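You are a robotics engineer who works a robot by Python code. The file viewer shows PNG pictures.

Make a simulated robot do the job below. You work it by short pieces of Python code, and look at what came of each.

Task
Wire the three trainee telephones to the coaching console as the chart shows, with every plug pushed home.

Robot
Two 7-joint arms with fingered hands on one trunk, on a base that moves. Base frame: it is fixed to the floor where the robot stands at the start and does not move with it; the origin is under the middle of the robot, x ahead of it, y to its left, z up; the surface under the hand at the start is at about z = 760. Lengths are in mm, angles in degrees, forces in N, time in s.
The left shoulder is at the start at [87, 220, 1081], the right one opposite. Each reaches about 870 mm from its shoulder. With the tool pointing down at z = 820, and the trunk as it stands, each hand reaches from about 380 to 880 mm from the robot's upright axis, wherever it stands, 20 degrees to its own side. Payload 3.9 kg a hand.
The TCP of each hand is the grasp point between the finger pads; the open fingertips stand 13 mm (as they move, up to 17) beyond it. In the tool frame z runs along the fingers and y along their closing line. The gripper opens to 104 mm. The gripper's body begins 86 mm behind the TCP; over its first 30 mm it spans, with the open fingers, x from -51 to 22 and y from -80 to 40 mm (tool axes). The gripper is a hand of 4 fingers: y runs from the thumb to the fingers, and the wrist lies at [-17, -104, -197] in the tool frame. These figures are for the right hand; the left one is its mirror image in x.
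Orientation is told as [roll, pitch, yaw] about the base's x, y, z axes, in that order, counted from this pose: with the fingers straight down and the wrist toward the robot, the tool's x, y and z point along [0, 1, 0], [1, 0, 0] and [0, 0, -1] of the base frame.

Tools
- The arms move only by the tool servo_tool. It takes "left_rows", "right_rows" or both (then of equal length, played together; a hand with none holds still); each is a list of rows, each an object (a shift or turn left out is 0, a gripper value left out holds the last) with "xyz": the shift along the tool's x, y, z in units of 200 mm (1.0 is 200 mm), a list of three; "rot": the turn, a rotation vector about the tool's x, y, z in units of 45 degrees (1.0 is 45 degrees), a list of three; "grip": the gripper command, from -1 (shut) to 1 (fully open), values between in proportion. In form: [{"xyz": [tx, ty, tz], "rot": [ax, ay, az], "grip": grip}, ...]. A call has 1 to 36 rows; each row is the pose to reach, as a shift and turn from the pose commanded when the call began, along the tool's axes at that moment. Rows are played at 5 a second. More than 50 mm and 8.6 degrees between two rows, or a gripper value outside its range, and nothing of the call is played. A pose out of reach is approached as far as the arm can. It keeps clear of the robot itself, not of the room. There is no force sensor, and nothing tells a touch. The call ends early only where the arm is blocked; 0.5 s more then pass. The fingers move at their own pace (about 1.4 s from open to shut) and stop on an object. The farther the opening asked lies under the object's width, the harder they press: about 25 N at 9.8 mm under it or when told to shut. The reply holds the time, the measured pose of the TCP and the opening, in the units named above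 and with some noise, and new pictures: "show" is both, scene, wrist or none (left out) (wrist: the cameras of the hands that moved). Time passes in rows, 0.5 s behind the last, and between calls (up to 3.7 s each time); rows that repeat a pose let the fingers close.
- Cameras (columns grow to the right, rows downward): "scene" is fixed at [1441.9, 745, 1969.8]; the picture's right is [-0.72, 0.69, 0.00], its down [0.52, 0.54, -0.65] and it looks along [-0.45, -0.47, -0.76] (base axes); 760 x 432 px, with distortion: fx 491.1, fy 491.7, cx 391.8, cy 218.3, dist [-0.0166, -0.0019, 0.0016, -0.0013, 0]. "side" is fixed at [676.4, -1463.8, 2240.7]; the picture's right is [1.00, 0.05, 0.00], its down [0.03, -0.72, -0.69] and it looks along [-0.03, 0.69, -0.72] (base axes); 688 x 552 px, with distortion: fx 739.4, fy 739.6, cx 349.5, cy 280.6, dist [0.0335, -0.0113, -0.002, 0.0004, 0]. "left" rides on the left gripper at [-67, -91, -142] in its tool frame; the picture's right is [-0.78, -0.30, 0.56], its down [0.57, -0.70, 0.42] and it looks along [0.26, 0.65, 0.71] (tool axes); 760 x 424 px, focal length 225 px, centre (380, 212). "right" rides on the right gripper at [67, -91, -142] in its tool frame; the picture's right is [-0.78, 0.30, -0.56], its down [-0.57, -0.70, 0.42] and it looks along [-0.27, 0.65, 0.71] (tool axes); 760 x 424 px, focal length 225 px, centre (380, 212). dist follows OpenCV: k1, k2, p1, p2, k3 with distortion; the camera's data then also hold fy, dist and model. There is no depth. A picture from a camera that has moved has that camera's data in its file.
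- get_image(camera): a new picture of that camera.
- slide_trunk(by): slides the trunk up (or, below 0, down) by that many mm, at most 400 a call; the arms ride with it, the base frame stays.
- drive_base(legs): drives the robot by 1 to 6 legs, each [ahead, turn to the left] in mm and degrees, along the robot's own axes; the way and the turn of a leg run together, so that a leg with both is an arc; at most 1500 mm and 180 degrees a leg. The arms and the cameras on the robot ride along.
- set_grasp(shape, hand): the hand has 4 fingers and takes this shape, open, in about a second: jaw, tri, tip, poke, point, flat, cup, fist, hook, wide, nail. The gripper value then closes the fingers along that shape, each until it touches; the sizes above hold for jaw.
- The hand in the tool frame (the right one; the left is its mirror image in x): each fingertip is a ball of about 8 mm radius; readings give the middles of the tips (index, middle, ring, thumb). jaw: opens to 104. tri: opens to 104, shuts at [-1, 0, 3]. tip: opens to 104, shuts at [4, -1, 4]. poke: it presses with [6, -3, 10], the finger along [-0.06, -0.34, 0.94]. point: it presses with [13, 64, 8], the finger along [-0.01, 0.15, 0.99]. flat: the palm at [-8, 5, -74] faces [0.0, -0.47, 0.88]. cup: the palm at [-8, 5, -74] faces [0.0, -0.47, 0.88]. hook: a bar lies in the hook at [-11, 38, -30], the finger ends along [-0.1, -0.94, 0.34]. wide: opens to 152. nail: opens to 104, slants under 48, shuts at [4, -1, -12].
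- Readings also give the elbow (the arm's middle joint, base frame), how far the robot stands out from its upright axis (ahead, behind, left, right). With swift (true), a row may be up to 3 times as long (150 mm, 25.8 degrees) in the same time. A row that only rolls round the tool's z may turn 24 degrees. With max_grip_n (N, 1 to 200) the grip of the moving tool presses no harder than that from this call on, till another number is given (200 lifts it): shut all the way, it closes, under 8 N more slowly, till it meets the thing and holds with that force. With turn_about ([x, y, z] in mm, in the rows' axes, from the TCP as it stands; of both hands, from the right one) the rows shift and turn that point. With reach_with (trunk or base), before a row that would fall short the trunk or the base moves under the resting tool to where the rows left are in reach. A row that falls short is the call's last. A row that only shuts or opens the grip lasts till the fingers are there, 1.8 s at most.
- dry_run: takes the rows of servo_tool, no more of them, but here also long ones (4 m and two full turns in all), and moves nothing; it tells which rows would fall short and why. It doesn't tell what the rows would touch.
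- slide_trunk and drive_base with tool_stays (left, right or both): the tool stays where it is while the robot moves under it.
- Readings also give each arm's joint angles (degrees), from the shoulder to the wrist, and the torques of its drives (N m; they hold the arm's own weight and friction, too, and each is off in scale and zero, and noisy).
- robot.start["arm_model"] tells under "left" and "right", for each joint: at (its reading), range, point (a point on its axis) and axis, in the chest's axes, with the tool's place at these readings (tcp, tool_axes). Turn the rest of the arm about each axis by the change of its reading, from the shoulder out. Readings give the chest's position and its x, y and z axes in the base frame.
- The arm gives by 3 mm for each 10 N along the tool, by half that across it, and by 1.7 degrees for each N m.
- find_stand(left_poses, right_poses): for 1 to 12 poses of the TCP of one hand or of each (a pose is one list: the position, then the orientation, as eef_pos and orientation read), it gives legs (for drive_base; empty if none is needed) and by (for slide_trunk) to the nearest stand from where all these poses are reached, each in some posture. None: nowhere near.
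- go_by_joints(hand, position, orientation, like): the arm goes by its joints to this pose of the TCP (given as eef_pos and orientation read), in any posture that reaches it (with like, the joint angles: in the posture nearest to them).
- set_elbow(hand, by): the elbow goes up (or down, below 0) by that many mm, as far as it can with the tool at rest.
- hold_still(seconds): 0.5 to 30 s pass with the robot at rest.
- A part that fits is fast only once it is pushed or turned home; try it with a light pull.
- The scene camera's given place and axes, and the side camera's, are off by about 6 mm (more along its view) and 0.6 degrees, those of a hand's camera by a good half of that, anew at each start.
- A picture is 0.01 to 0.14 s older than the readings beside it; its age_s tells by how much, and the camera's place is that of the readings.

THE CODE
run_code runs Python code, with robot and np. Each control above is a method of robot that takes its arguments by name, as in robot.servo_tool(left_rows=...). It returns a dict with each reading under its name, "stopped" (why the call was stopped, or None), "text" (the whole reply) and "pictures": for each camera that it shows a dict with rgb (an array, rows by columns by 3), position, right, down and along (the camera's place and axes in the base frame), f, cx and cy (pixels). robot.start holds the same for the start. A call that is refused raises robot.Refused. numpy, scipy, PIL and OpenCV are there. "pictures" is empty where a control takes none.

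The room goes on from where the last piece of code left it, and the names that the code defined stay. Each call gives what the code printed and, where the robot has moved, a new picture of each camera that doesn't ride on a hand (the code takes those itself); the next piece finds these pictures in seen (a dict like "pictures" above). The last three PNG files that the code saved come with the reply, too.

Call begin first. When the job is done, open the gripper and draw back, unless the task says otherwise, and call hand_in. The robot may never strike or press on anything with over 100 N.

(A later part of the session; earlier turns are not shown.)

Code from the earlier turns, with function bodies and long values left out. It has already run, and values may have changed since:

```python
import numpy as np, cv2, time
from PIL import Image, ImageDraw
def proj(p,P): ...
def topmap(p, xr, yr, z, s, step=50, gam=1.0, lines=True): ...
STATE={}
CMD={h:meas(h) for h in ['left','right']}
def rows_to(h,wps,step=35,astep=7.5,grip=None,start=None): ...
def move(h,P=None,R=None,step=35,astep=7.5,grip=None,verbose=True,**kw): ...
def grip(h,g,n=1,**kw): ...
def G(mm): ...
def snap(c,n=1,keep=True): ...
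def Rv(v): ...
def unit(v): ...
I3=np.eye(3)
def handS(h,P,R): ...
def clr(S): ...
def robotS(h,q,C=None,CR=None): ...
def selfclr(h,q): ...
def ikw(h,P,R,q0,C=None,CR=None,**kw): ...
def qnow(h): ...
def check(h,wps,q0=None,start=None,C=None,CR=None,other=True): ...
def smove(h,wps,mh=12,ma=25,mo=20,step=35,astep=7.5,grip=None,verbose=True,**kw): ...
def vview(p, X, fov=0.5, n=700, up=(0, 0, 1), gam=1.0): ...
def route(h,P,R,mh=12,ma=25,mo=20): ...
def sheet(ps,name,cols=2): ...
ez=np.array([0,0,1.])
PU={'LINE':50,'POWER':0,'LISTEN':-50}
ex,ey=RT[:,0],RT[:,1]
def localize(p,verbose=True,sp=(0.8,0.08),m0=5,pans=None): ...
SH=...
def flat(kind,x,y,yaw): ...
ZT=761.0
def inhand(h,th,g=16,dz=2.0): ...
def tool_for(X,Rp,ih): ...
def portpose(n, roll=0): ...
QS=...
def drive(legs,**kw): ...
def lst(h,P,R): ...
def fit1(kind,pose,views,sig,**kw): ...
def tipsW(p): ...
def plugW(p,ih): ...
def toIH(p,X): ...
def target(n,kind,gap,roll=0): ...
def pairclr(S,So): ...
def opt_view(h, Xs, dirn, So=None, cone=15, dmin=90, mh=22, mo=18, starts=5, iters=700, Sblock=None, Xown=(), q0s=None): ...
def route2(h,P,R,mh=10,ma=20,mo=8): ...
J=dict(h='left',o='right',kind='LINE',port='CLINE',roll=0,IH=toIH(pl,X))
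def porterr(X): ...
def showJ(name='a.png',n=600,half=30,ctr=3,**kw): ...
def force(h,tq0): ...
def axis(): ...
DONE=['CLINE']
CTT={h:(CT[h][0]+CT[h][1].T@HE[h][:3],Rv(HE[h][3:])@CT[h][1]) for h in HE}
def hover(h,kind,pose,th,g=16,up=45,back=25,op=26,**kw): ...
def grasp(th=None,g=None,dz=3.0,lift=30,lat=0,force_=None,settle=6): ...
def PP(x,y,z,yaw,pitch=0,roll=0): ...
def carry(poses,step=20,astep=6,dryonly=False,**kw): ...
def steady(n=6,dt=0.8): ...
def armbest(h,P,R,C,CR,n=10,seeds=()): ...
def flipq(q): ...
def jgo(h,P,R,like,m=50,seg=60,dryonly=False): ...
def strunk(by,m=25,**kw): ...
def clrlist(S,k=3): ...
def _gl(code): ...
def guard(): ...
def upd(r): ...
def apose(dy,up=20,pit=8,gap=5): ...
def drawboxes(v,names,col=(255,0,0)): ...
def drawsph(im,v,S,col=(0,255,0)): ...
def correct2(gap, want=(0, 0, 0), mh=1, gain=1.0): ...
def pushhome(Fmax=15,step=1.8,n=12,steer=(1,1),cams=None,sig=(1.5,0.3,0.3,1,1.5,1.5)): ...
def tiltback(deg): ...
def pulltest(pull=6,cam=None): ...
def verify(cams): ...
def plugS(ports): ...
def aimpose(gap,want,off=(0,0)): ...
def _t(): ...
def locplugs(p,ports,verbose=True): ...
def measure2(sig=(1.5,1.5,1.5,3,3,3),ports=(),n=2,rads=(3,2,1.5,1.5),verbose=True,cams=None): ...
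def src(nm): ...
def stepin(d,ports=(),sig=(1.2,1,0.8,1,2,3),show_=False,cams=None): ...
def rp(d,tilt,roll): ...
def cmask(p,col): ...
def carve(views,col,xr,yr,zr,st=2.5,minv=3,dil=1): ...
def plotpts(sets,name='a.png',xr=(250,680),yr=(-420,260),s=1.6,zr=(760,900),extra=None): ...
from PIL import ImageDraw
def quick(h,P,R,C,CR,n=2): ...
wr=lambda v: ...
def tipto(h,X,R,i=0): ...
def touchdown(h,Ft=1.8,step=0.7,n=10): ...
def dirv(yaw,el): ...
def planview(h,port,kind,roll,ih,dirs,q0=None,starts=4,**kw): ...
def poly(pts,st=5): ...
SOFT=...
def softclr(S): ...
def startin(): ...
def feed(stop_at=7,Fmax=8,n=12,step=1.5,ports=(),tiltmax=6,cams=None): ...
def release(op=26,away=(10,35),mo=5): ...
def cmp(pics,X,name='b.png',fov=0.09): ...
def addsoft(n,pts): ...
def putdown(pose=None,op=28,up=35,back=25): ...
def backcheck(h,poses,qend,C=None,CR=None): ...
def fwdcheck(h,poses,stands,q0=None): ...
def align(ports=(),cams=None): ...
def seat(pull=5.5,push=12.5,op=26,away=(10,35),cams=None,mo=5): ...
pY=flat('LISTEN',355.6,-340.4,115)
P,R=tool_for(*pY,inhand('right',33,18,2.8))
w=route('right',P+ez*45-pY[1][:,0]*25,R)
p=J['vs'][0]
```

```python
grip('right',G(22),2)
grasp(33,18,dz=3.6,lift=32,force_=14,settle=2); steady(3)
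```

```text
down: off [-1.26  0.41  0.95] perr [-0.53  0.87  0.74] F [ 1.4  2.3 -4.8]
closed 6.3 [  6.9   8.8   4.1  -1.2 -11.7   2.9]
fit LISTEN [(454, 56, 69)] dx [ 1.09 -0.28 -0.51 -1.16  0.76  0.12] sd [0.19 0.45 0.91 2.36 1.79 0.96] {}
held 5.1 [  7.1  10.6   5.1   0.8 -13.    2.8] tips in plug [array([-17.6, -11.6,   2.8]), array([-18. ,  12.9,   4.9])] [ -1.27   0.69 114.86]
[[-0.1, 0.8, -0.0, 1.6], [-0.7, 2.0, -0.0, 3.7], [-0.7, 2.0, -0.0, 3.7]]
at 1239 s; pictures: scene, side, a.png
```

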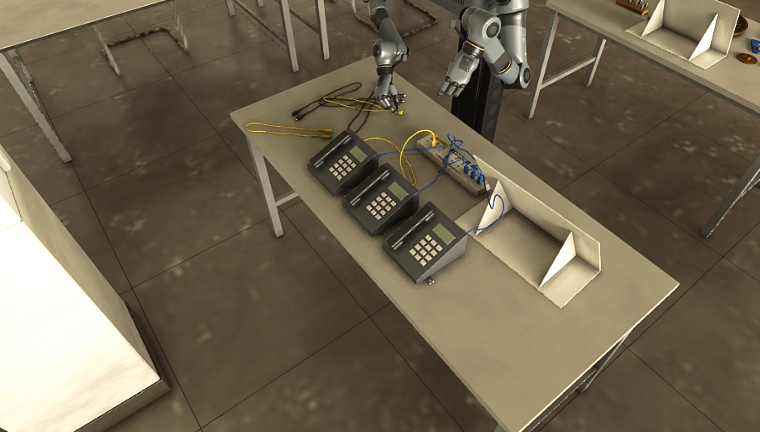

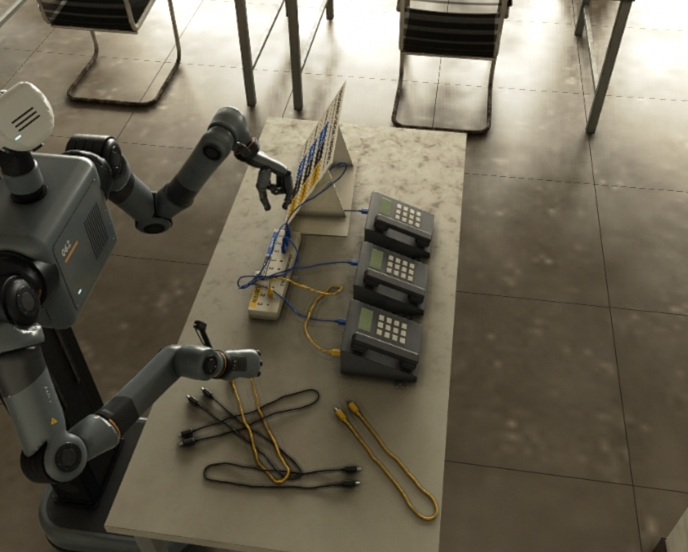

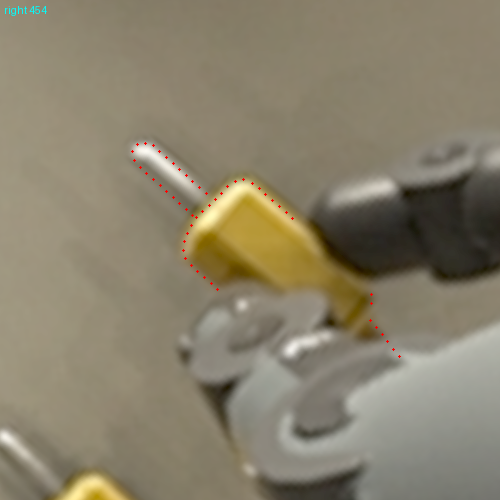

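```python
J.update(port='LISTEN3',roll=40); Xp,Rp=portpose('LISTEN3',40)
path=[PP(400,-322,820,125,25),PP(430,-280,840,150,55),PP(420,-215,850,185,80),(Xp+ez*45,Rp),(Xp+ez*30,Rp)]
carry(path,dryonly=True)
carry(path[:2],step=12,astep=4,mh=12)
src('scenecrop')
def sidemap(name='b.png',xr=(130,720),yr=(-760,260),s=1.2,cam='side'):
    p=robot.get_image(camera=cam)['pictures'][cam]; topmap(p,xr,yr,ZT+4,s,100,gam=0.7,lines=False).save(name)
sidemap()
```

```text
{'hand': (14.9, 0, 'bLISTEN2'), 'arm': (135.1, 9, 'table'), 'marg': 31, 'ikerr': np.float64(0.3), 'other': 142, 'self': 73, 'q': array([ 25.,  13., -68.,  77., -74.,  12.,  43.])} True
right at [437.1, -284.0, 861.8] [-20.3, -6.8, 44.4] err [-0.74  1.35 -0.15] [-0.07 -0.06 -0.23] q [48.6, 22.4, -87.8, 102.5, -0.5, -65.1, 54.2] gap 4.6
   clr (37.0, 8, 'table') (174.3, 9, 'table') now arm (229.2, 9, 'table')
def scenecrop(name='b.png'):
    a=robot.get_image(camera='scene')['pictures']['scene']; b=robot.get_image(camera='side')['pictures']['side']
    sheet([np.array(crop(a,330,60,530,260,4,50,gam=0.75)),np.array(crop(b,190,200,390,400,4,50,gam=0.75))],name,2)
at 1243 s; pictures: scene, side, b.png
```

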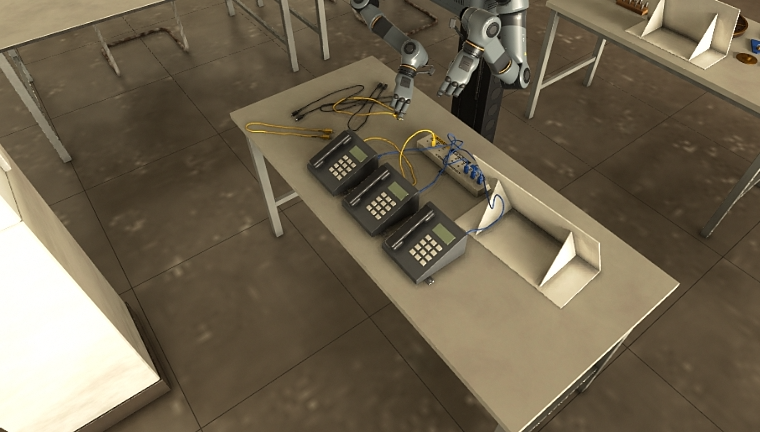

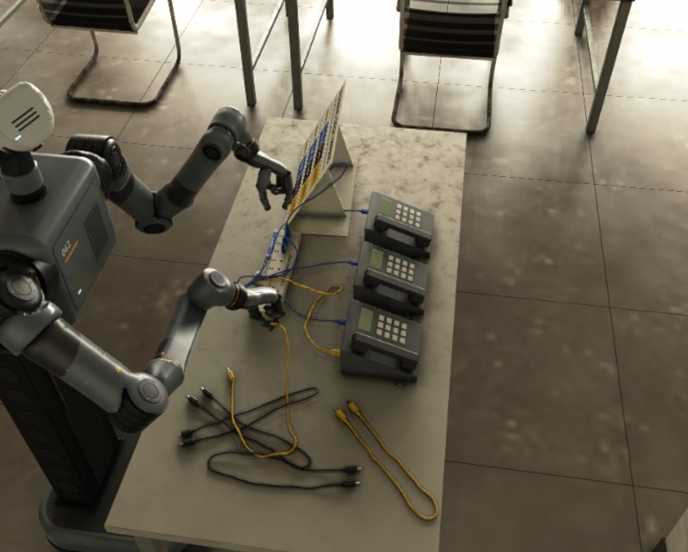

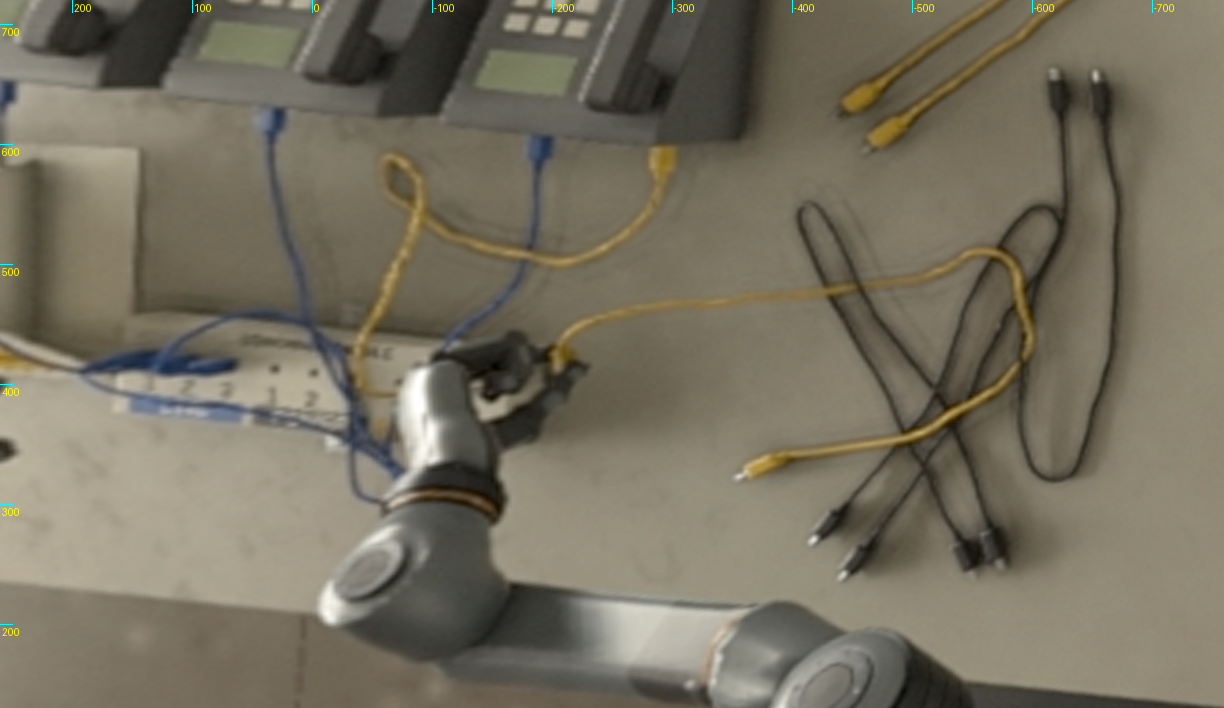

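```python
path=[PP(420,-225,885,185,80),(Xp+ez*70,Rp),(Xp+ez*32,Rp)]
carry(path,step=12,astep=4,mh=10); steady(2)
sidemap()
VW=planview('right','LISTEN3','LISTEN',40,J['IH'],[(172,22),(150,35),(20,35)],starts=5)
for P,R,q in VW:
    w=route2('left',P,R); print(None if w is None else check('left',w),softclr(handS('left',P,R)))
```

```text
right at [396.4, -163.5, 848.9] [-55.1, -14.6, 115.2] err [-1.84  0.52  0.86] [0.24 0.03 0.02] q [29.1, 14.8, -74.1, 78.6, -59.3, 6.2, 34.1] gap 5.9
   clr (14.9, 0, 'bLISTEN2') (137.9, 9, 'table') now arm (137.9, 9, 'table')
[[1.1, 0.4, -0.0, 2.0], [1.1, -0.3, 0.0, 1.5]]
holder q [ 25.  12. -71.  75. -60.   9.  30.] err 0.0 arm (122.3, 9, 'table') self 71
  0 (172, 22) cost 4.40 pen 0.0 L 114 yaw 159 el 29 sep 74 [480. -81. 877.] [-31.   9.  -5. 111.  -4.   8. -29.]
  1 (172, 22) cost 4.75 pen 0.0 L 164 yaw 156 el 34 sep 76 [436. -25. 865.] [-37.   8.   1. 114. -26.  -3.  10.]
  2 (150, 35) cost 4.62 pen 0.0 L 148 yaw 158 el 35 sep 74 [452. -43. 855.] [-34.   9.   0. 110. -22.   1.  14.]
  3 (150, 35) cost 4.75 pen 0.0 L 171 yaw 156 el 30 sep 76 [443. -78. 903.] [-38.  25.  -6. 114.   4.  21.  -7.]
  4 (20, 35) cost 4.89 pen 0.0 L 217 yaw 18 el 51 sep 108 [503. -35. 807.] [ 21.  20.   1.  74.  13. -99.  12.]
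  5 (20, 35) cost 4.95 pen 0.0 L 225 yaw 12 el 50 sep 106 [514. -37. 817.] [  27.   14.    8.   68.    1. -101.    3.]
{'hand': (39.5, 14, 'bLISTEN2'), 'arm': (115.4, 9, 'table'), 'marg': 2, 'ikerr': np.float64(0.2), 'other': 8, 'self': 30, 'q': array([-30.,   5.,  -2., 107., -24.,  12., -11.])} [('B1', 23, 36, [330, -112, 814]), ('B2', 41, 36, [331, -95, 800])]
{'hand': (51.0, 8, 'bLINE3'), 'arm': (145.3, 9, 'table'), 'marg': 2, 'ikerr': np.float64(0.2), 'other': 47, 'self': 33, 'q': array([-37.,   6.,   1., 117., -11.,  -6.,  -7.])} [('B1', 4, 10, [397, -16, 852]), ('B2', 38, 8, [459, 14, 839])]
{'hand': (43.4, 8, 'console'), 'arm': (128.2, 9, 'table'), 'marg': 2, 'ikerr': np.float64(0.2), 'other': 33, 'self': 45, 'q': array([-34.,   9.,  -0., 114.,  -4.,  -2.,  -4.])} [('B1', 4, 12, [392, -40, 846]), ('B2', 29, 8, [458, -29, 809])]
{'hand': (63.5, 10, 'bLISTEN2'), 'arm': (121.5, 9, 'table'), 'marg': 2, 'ikerr': np.float64(0.1), 'other': 58, 'self': -8, 'q': array([ -33.,   -5.,   22.,  124.,  101.,  -40., -112.])} [('B1', 41, 12, [390, -49, 843]), ('B2', 78, 36, [315, -88, 795])]
{'hand': (25.5, 1, 'table'), 'arm': (136.6, 9, 'chart'), 'marg': 4, 'ikerr': np.float64(0.0), 'other': 107, 'self': 140, 'q': array([ 20.,  34., -14.,  77.,  31., -96.,  23.])} [('B1', 89, 10, [395, -25, 849]), ('B2', 8, 15, [542, -7, 797])]
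{'hand': (32.1, 7, 'phB'), 'arm': (147.6, 9, 'chart'), 'marg': 4, 'ikerr': np.float64(0.0), 'other': 111, 'self': 141, 'q': array([ 24.,  34., -18.,  74.,  32., -98.,  20.])} [('B1', 99, 10, [396, -21, 851]), ('B2', 19, 15, [552, -6, 797])]
at 1253 s; pictures: scene, side, b.png
```

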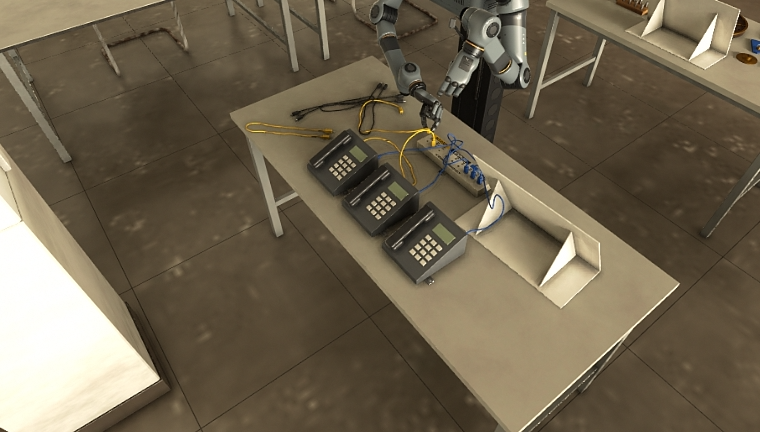

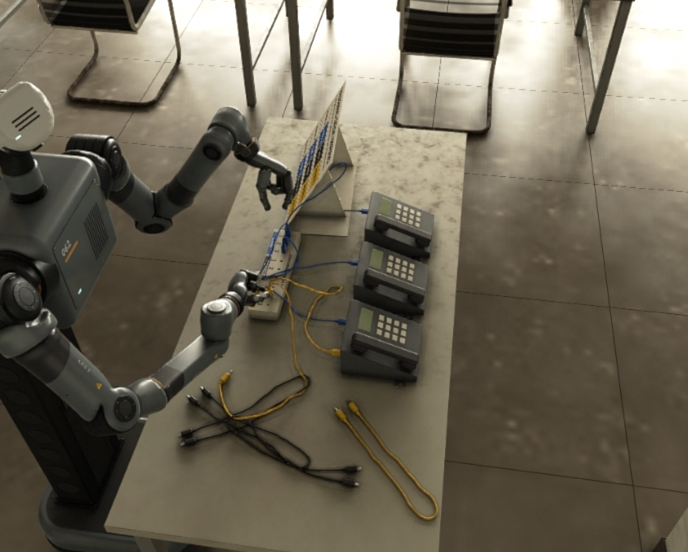

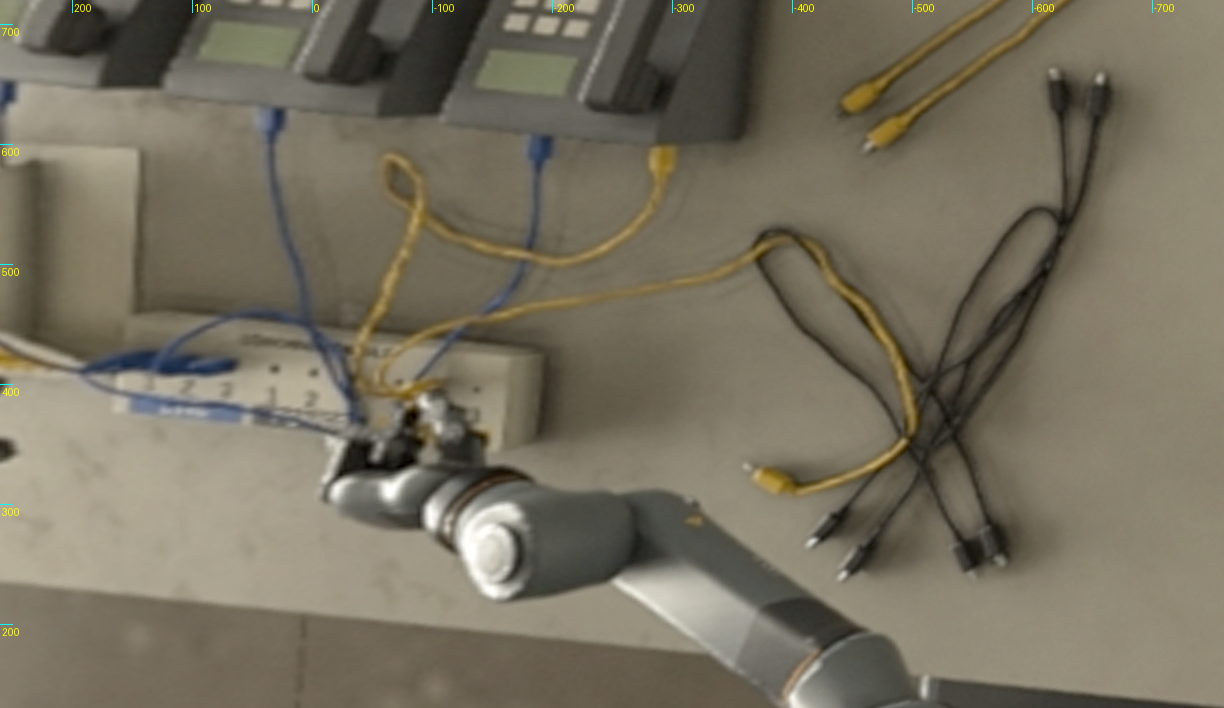

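```python
def tri(rays):
    A=np.zeros((3,3)); b=np.zeros(3)
    for o,d in rays: M=I3-np.outer(d,d); A+=M; b+=M@o
    return np.linalg.solve(A,b)
pl=localize(snap('left',2)); pr=localize(snap('right',2))
addsoft('Y3',[(405,-129,830),(410,-127,860),(430,-120,880),(470,-105,878),(520,-85,840),(560,-70,795),(588,-68,766),(575,-90,764),(530,-115,766),(508,-190,785),(505,-250,790),(530,-305,795),(570,-315,798)])
def drawsoft(p,X,fov=0.7,n=700):
    v=vview(p,X,fov,n,gam=0.6); im=Image.fromarray(v['rgb']); d=ImageDraw.Draw(im)
    for k,pl_ in SOFT.items():
        for u,w in proj(v,pl_[::2]): d.ellipse([u-1.5,w-1.5,u+1.5,w+1.5],fill='red')
    return np.array(im)
sheet([drawsoft(p,[450,-130,830]) for p in (pl,pr)],'a.png',2)
```

```text
loc 455 left {'con': 10, 'tC': 2} out 0 med 0.10 d [-0.17  0.31  0.47 -0.01  0.    0.04]
loc 456 right {'B': 19} out 1 med 0.12 d [ 0.43  0.39 -0.16  0.04 -0.01 -0.03]
at 1253 s; pictures: a.png
```

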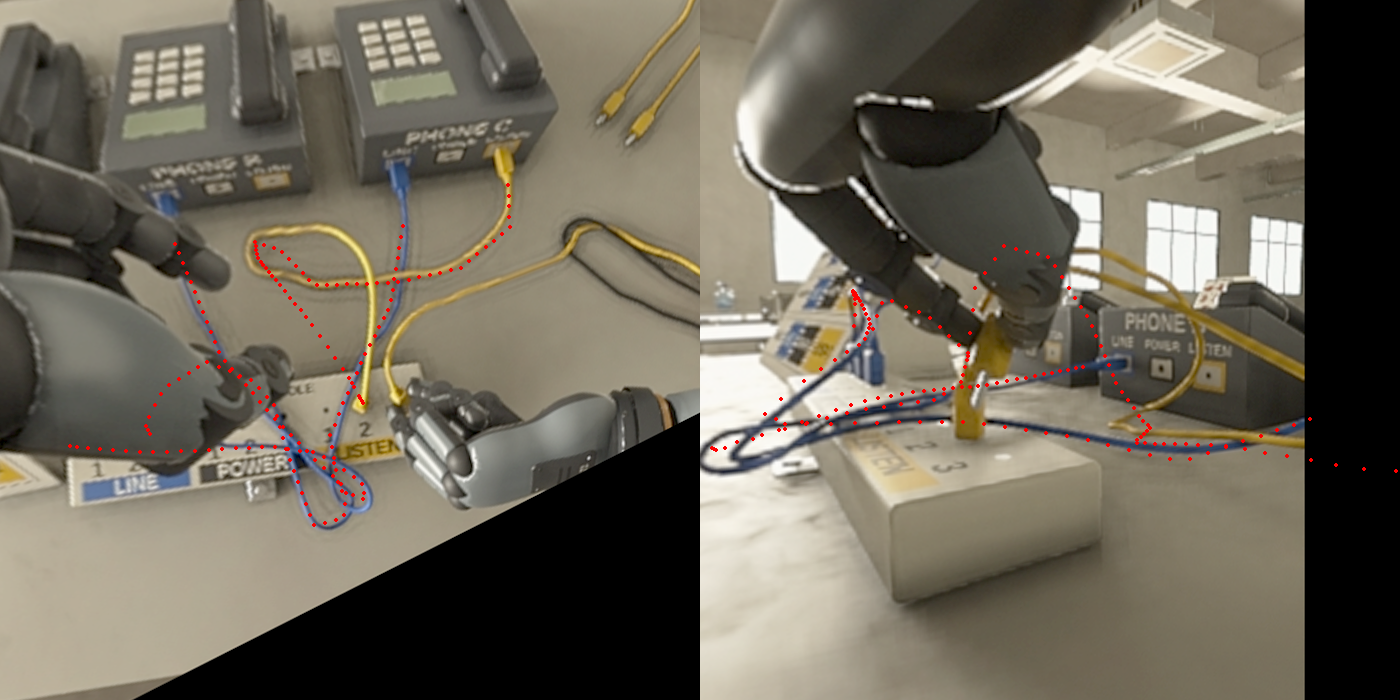

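```python
addsoft('Y3',[(405,-129,830),(412,-130,862),(440,-133,882),(480,-138,882),(530,-140,855),(570,-130,815),(590,-105,780),(585,-75,765),(555,-80,764),(525,-120,766),(508,-190,785),(505,-250,790),(530,-305,795),(570,-315,798)])
def softS(r=2.5): 
    a=np.concatenate([v[::3] for v in SOFT.values()]); return np.c_[a,np.full(len(a),r)]
def planview(h,port,kind,roll,ih,dirs,q0=None,starts=4,top=2,soft=True,**kw):
    o='left' if h=='right' else 'right'; P,R=tool_for(*target(port,kind,2,roll),ih); q,e=ikw(h,P,R,qnow(h) if q0 is None else q0,marg=8)
    So=robotS(h,q); print('holder q',q.round(),'err %.1f'%e,'arm',clr(So[39:]),'self %.0f'%selfclr(h,q)); Xp,Rp=portpose(port,roll); out=[]
    own=[Xp-ey*35+ez*20,Xp+ez*35,Xp-Rp[:,0]*40] if port[0] in 'ABC' and port[1:] in PU else [Xp-ex*25,Xp-ey*30,Xp+ey*30,Xp-Rp[:,0]*40]
    c0=unit(P+R@CTT[h][0]-Xp); Sb=[So]+[np.c_[np.array([portpose(n)[0]-portpose(n)[1][:,0]*t for t in (5,13,21,30)]),[7,7,7,4]] for n in DONE if n!=port]
    So2=np.r_[So,handS(h,P+Rp[:,0]*22,R),handS(h,P-Rp[:,0]*15,R)]
    if soft: So2=np.r_[So2,softS()]
    for d in dirs:
        res=opt_view(o,[Xp-Rp[:,0]*2,Xp-Rp[:,0]*10],dirv(*d),So=So2,Sblock=np.concatenate(Sb),Xown=own,starts=starts,**kw)
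        for c,pen,P2,R2,L,ang,q2 in res[:top]:
            v=unit(P2+R2@CTT[o][0]-Xp); w=route2(o,P2,R2); ck=None if w is None else check(o,w)
            print(' ',len(out),d,'cost %.2f pen %.1f L %.0f'%(c,pen,L),'yaw %.0f el %.0f sep %.0f'%(np.degrees(np.arctan2(v[1],v[0])),np.degrees(np.arcsin(v[2])),np.degrees(np.arccos(v@c0))),P2.round(),q2.round().astype(int).tolist(),
                  ck and (len(w),ck['hand'][::2],ck['other'],ck['self'],'soft',min(min(s[1] for s in softclr(handS(o,*x))) for x in rows_to(o,w,20,5)))); out.append((P2,R2,q2))
    return out
VW=planview('right','LISTEN3','LISTEN',40,J['IH'],[(170,25),(150,35)],starts=5,top=3,q0s=[[-38,25,-6,114,4,21,-7],[-31,9,-5,111,-4,8,-29]])
```

```text
holder q [ 25.  12. -71.  75. -60.   9.  30.] err 0.0 arm (122.3, 9, 'table') self 71
  0 (170, 25) cost 4.51 pen 0.0 L 135 yaw 171 el 30 sep 63 [454. -85. 883.] [-35, 12, -6, 112, 14, 21, -18] (3, (37.9, 'bLISTEN2'), 29, 81, 'soft', 27)
  1 (170, 25) cost 4.53 pen 0.0 L 132 yaw 160 el 34 sep 72 [473. -91. 892.] [-33, 15, -7, 119, 14, 2, -45] (1, (48.3, 'bLISTEN2'), 17, -11, 'soft', 20)
  2 (170, 25) cost 4.73 pen 0.0 L 168 yaw 158 el 26 sep 75 [429. -60. 915.] [-42, 11, -4, 120, 0, 15, -38] (3, (81.7, 'bLISTEN2'), 42, 34, 'soft', 49)
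  3 (150, 35) cost 4.50 pen 0.0 L 127 yaw 150 el 27 sep 82 [478. -69. 871.] [-32, 20, -6, 112, 13, 9, -31] (1, (50.6, 'bLISTEN2'), 27, 36, 'soft', 26)
  4 (150, 35) cost 4.73 pen 0.0 L 181 yaw 151 el 35 sep 80 [ 442. -107.  951.] [-41, 27, -8, 124, -8, 12, -38] None
  5 (150, 35) cost 4.97 pen 0.0 L 225 yaw 156 el 36 sep 76 [397. -11. 905.] [-47, 14, 2, 126, -7, -3, 2] (3, (63.4, 'bLINE3'), 101, -7, 'soft', 31)
at 1253 s; pictures: scene, side
```

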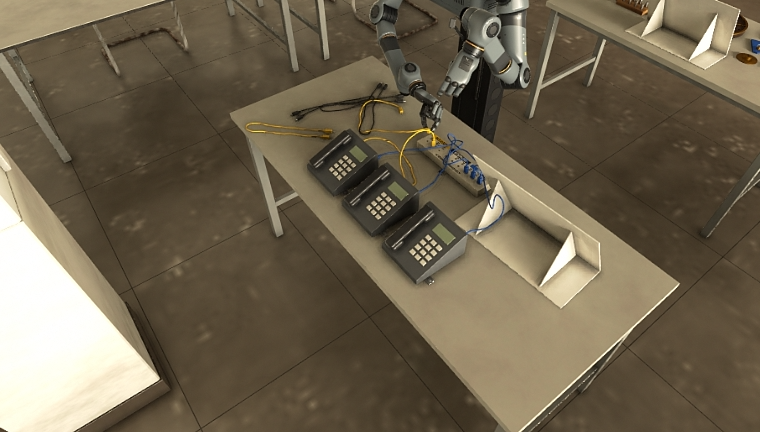

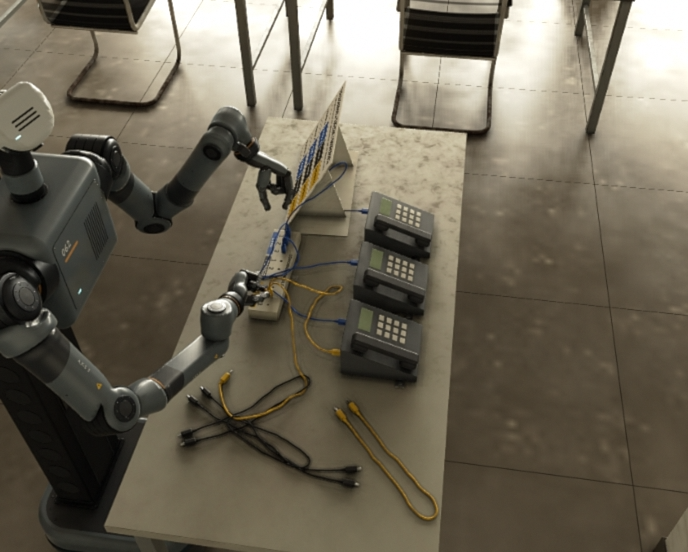

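```python
def goview(i):
    o=J['o']; P,R,q=VW[i]; smove(o,route2(o,P,R),mh=10,ma=20,mo=8,verbose=False)
goview(2)
measure2(sig=(2,3,4,5,12,6),rads=(8,6,5,4,3,2,1.5,1.5)); showJ(n=650,half=38)
```

```text
loc 457 right {'B': 17} out 1 med 0.14 d [ 0.27  0.14 -0.2   0.04 -0.03 -0.05]
loc 458 left {'con': 6, 'A': 12, 'B': 26} out 3 med 0.13 d [ 0.05 -0.07 -0.01 -0.06 -0.06 -0.  ]
fit LISTEN [(457, 31, 70), (458, 26, 118)] dx [  0.79   0.04   3.35   1.64   4.34 -27.35] sd [0.08 0.11 0.12 2.41 0.89 0.46] {}
   TIP (in, y, z) [-21.07 -12.96   1.12] ANG [  1.68   4.46 -27.56] thumb [-0.5, -12.2, 3.3]
at 1259 s; pictures: scene, side, a.png
```

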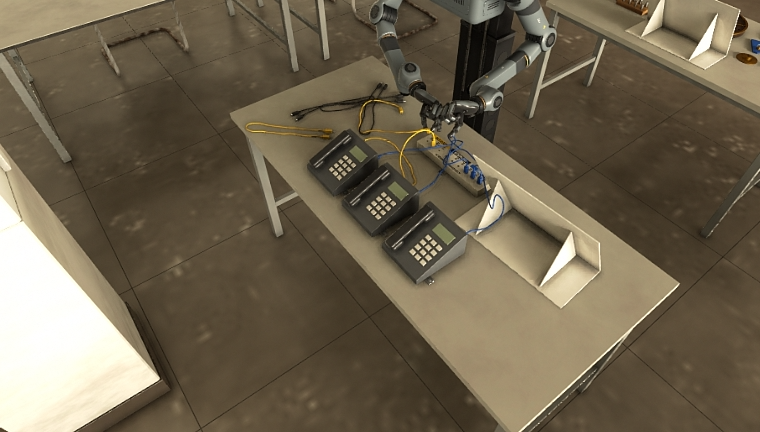

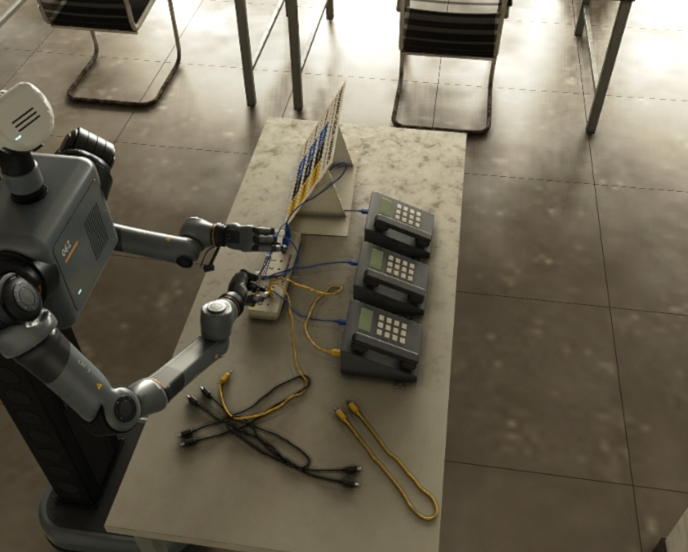

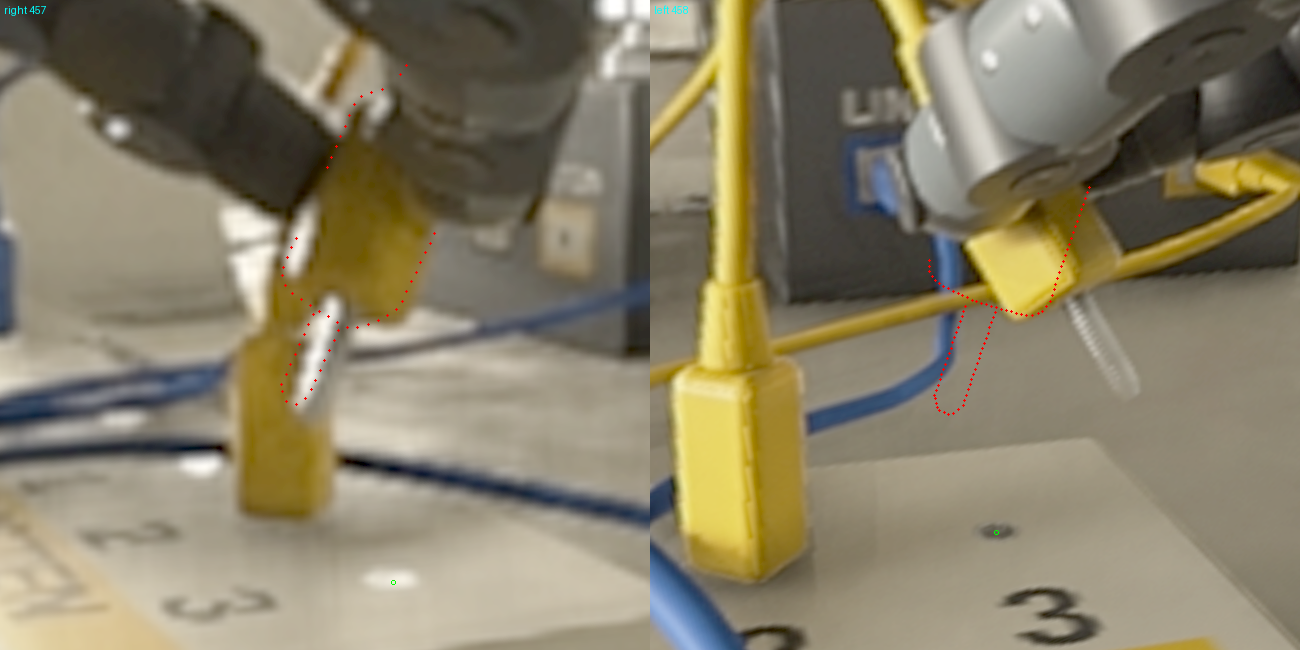

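```python
src('fitplugs')
def pivotIH(ih,deg,g=18,dz=3.5):
    c=ih[0]+ih[1]@[-g,0,dz]; R=ih[1]@Rv([0,deg,0]); return c-R@[-g,0,dz],R
ih0=inhand('right',33,18,3.8); vs=J['vs']
for deg in (-25,-35,-45):
    X=fit1('LISTEN',plugW(vs[0],pivotIH(ih0,deg)),vs,(2,2,2,5,8,5),rads=(5,4,3,2,1.5,1.5)); print(deg,porterr(X))
    if deg==-35: J['X']=X
J['IH']=toIH(vs[0],J['X']); showJ(n=650,half=38); print('tips in plug',[(J['X'][1].T@(t-J['X'][0])).round(1) for t in tipsW(J['vs'][0])])
```

```text
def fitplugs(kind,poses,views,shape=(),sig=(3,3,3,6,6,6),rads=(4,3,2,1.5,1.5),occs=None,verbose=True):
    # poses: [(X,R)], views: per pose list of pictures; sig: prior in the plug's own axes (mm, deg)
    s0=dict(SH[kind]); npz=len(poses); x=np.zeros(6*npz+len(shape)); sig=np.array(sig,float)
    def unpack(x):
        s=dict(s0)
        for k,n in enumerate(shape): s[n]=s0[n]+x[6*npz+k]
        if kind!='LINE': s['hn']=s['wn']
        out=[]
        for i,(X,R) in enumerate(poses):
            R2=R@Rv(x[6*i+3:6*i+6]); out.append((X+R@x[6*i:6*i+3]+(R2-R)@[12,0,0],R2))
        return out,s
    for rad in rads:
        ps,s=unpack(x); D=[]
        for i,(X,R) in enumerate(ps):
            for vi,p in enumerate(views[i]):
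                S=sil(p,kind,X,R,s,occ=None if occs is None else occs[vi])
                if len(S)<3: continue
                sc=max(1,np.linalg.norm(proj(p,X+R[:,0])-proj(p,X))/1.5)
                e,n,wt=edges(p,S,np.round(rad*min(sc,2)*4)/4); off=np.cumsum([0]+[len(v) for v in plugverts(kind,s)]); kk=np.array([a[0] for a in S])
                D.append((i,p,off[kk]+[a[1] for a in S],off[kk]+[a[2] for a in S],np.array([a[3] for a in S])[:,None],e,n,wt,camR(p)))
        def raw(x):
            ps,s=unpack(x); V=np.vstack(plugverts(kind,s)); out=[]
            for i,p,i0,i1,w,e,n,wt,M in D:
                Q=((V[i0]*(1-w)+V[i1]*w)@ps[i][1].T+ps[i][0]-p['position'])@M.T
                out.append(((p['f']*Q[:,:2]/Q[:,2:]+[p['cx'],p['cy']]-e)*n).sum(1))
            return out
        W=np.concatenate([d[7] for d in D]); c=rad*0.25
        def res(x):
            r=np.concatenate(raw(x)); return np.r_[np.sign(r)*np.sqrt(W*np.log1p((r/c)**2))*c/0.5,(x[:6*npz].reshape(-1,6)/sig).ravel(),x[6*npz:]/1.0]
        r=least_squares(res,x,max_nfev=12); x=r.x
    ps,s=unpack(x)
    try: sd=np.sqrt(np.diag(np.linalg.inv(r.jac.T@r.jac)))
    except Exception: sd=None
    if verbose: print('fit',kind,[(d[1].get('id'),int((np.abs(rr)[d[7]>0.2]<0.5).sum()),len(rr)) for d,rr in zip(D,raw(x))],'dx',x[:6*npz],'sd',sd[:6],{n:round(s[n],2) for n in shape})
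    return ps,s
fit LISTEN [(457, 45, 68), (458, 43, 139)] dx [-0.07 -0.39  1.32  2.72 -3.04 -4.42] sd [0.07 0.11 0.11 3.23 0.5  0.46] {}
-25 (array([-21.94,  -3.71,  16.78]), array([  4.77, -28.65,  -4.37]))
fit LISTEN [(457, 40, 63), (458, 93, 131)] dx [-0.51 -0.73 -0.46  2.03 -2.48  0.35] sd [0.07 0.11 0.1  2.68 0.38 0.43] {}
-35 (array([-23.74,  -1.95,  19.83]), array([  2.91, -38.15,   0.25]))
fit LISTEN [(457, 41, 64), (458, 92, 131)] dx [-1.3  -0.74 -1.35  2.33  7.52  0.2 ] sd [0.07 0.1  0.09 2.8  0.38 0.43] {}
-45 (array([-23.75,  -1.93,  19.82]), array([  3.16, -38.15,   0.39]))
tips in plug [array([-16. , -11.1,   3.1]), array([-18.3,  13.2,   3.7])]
at 1259 s; pictures: a.png
```

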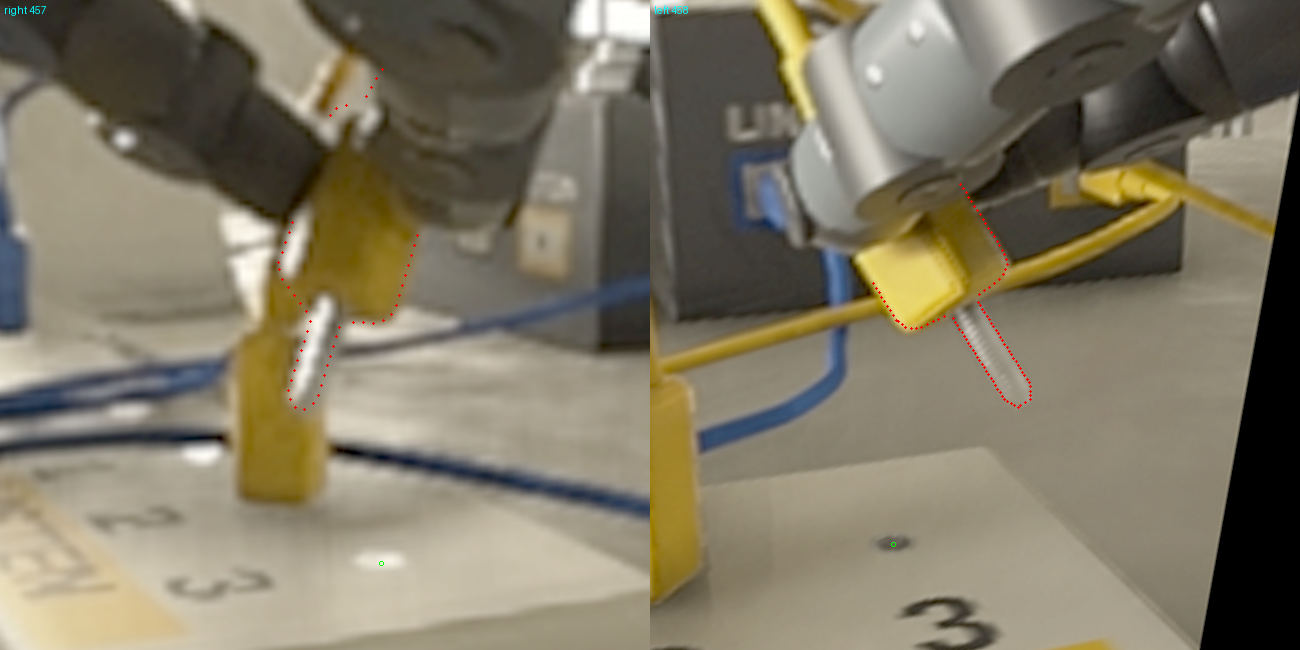

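```python
def arcposes(roll,flatten=0,depth=1.5,n=6,over=0):
    # hand poses that pivot the plug back in the pinch, its tip resting in the hole
    h=J['h']; kind=J['kind']; ln=SH[kind]['ln']; a0=porterr(J['X'])[1][1]; Xp,Rp=portpose(J['port'],roll); out=[]
    tips=np.array(STATE[h+'_fingertips'])[[0,3]].mean(0); cp=J['IH'][1].T@(tips-J['IH'][0])
    for t in np.linspace(0,1,n+1):
        tilt=(a0+flatten)*(1-t)+over*t; Rq=Rp@Rv([0,tilt,0]); X=Xp+Rp[:,0]*(depth+t*0.7)+Rp[:,2]*(1.0*min(1,t*4))-Rq[:,0]*ln
        ih=pivotIH(J['IH'],(-a0+over)*t,-cp[0],cp[2]); out.append((tool_for(X,Rq,ih),(X,Rq),ih))
    return out
for roll in (0,15,28,40):
  for fl in (0,10):
    A_=arcposes(roll,fl); So=robotS('left',qnow('left'))
    print(roll,fl,[clr(handS('right',*a[0]))[0] for a in A_],clr(handS('right',*A_[0][0])),'cam',clr(handS('right',*A_[0][0])[36:])[0],'plug',min(clr(np.array([np.r_[a[1][0]-a[1][1][:,0]*t,r] for t,r in ((13,7),(24,7),(34,4))]))[0] for a in A_),'other',round(min(pairclr(handS('right',*a[0]),So) for a in A_)))
```

```text
0 0 [-8.4, -6.2, -5.3, -3.0, -0.6, 1.9, 4.0] (-8.4, 3, 'bLISTEN2') cam 45.4 plug 12.5 other 34
0 10 [-5.7, -3.8, -2.0, -0.4, 1.1, 2.7, 4.0] (-5.7, 2, 'bLISTEN2') cam 17.2 plug 15.1 other 34
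15 0 [-6.0, -2.8, -0.7, 1.5, 3.1, 4.9, 7.2] (-6.0, 2, 'bLISTEN2') cam 45.4 plug 12.5 other 41
15 10 [-1.9, 0.1, 2.0, 2.8, 4.0, 5.5, 7.2] (-1.9, 1, 'pLISTEN2') cam 17.2 plug 15.1 other 42
28 0 [-3.8, -0.8, 0.3, 2.2, 4.7, 7.4, 10.4] (-3.8, 1, 'pLISTEN2') cam 45.4 plug 12.5 other 47
28 10 [-0.3, 0.7, 2.3, 4.2, 6.1, 8.2, 10.4] (-0.3, 0, 'pLISTEN2') cam 17.2 plug 13.7 other 50
40 0 [-3.4, -2.1, 0.7, 3.7, 6.9, 10.1, 13.3] (-3.4, 0, 'pLISTEN2') cam 45.4 plug 11.0 other 51
40 10 [-1.1, 1.4, 4.0, 6.3, 8.6, 11.0, 13.3] (-1.1, 0, 'pLISTEN2') cam 17.2 plug 11.1 other 58
at 1259 s; pictures: none, as the robot has not moved
```

```python
A_=arcposes(40,8); P,R=A_[0][0]; print(check('right',[(P+ez*14,R),(P+ez*5,R)]))
move('right',P+ez*16,R,step=6,astep=2,verbose=False); move('right',P+ez*5.5,R,step=3,verbose=False)
measure2(sig=(1.5,1.5,2,3,5,3),verbose=False); tip,ang=porterr(J['X']); Rp=axis()
move('right',CMD['right'][0]+Rp@([-1.5,0,0]-tip),step=2,verbose=False); measure2(sig=(1.5,1.5,2,3,5,3)); showJ(n=650,half=30)
```

```text
{'hand': (1.0, 0, 'pLISTEN2'), 'arm': (94.5, 9, 'table'), 'marg': 26, 'ikerr': np.float64(0.1), 'other': 47, 'self': 11, 'q': array([ 15.,   3., -58.,  67., -59.,  23.,   7.])}
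   TIP (in, y, z) [-4.57 -1.35 -0.71] ANG [ -1.15 -31.03  -1.94] thumb [-0.5, -12.2, 3.3]
loc 461 right {'B': 22} out 0 med 0.12 d [ 0.3   0.21 -0.17  0.03 -0.03 -0.02]
loc 462 left {'con': 6, 'A': 12, 'B': 26} out 2 med 0.11 d [ 0.14 -0.01  0.13 -0.07 -0.03  0.  ]
fit LISTEN [(461, 41, 66), (462, 78, 124)] dx [ 0.06  0.26  0.45 -2.99  0.46 -0.11] sd [0.05 0.08 0.08 2.19 0.28 0.3 ] {}
   TIP (in, y, z) [-1.83  0.31  0.03] ANG [ -4.02 -30.49  -2.85] thumb [-0.5, -12.2, 3.3]
at 1264 s; pictures: scene, side, a.png
```

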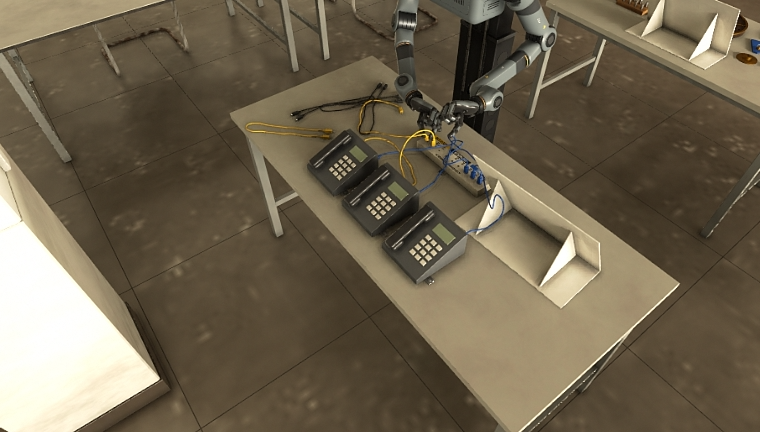

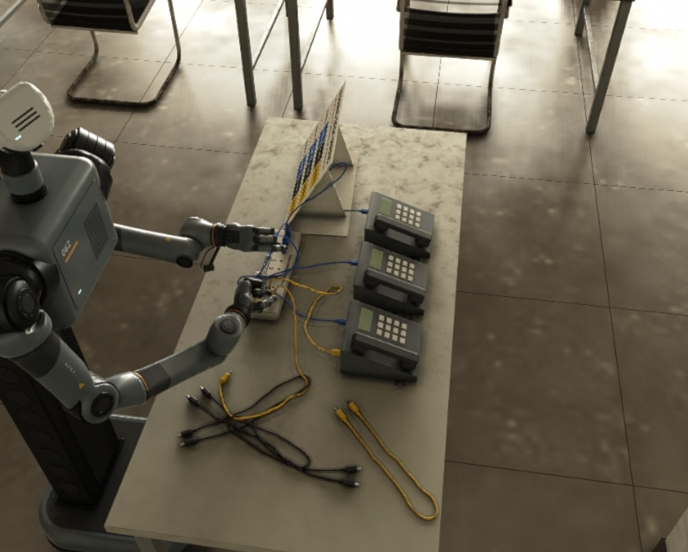

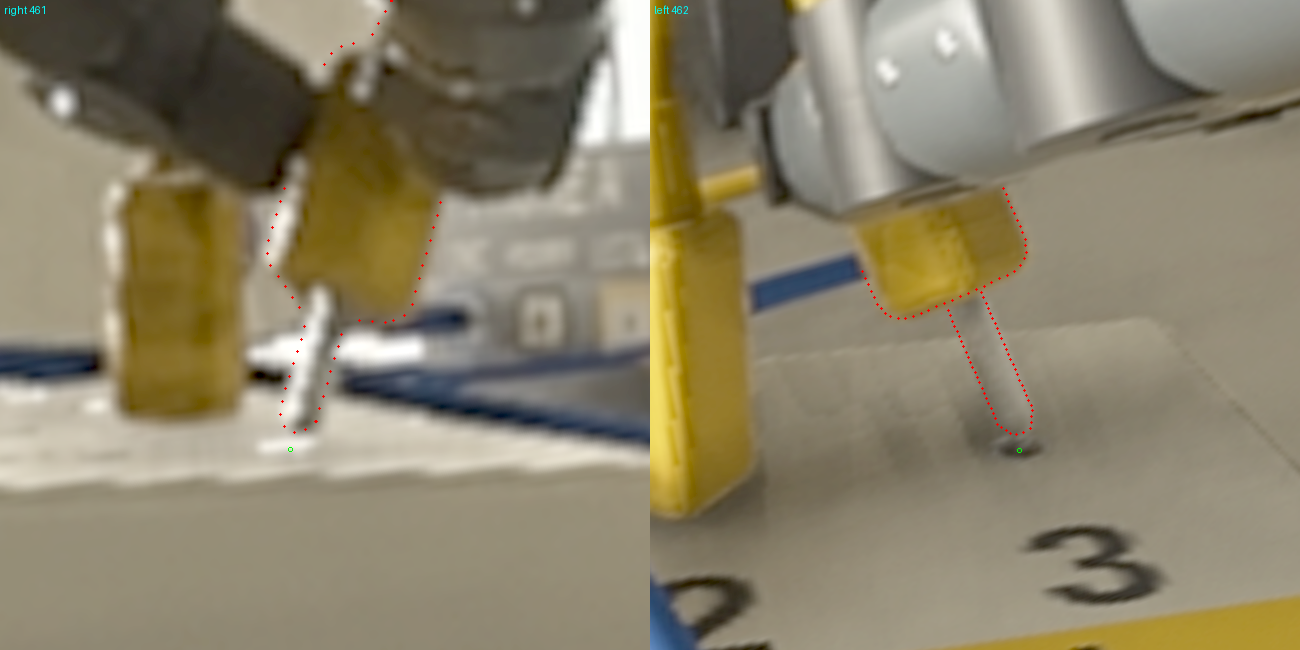

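```python
def arcstep(dtilt,dhand=0,depth=1.8,ports=()):
    h=J['h']; ln=SH[J['kind']]['ln']; Rp=axis(); X=J['X']; tip,ang=porterr(X); tips=np.array(STATE[h+'_fingertips'])[[0,3]].mean(0); cp=J['IH'][1].T@(tips-J['IH'][0]); v=np.array([cp[0]-ln,0,cp[2]])
    R2=X[1]@Rv([0,dtilt,0]); d=(R2-X[1])@v+Rp[:,0]*np.clip(depth-tip[0],-0.7,1.0)-Rp[:,1]*np.clip(tip[1]*0.5,-0.4,0.4)
    Pc,Rc=CMD[h]; c=Pc+Rc@tips; dR=Rv(list(-X[1][:,1]*dhand)); move(h,c+d+dR@(Pc-c),dR@Rc,step=1.2,astep=1,verbose=False)
    J['IH']=pivotIH(J['IH'],(dtilt+dhand)*0.8,-cp[0],cp[2]); measure2(sig=(1.5,1.2,2,2,5,2),n=1,verbose=False,ports=ports); print('      F',(Rp.T@force(h,J['tq0'])).round(1))
startin(); stepin([1.7,-0.2,0.3]); stepin([1.6,0,0.3])
tip,ang=porterr(J['X'])
if tip[0]>0.8:
    for k in range(2): arcstep(6)
showJ(n=650,half=30)
```

```text
TIP (in, y, z) [0.14 0.4  0.3 ] ANG [ -4.34 -30.02  -2.16] thumb [-0.5, -12.2, 3.3]
      adv 1.7 F [-0.2  0.2  0.4] gap 5.4
   TIP (in, y, z) [ 1.14 -0.42  0.59] ANG [ -3.91 -28.7   -3.89] thumb [0.0, -13.4, 2.5]
      adv 3.3 F [ 2.3 -0.3 -0.3] gap 5.9
   TIP (in, y, z) [ 1.12 -0.45  0.63] ANG [ -3.39 -23.9   -4.17] thumb [-0.1, -12.9, 3.1]
      F [2.1 0.5 0.2]
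   TIP (in, y, z) [ 1.22 -0.63  0.37] ANG [ -3.3  -17.44  -3.72] thumb [0.2, -11.5, 3.1]
      F [3.3 0.7 1.1]
at 1270 s; pictures: scene, side, a.png
```

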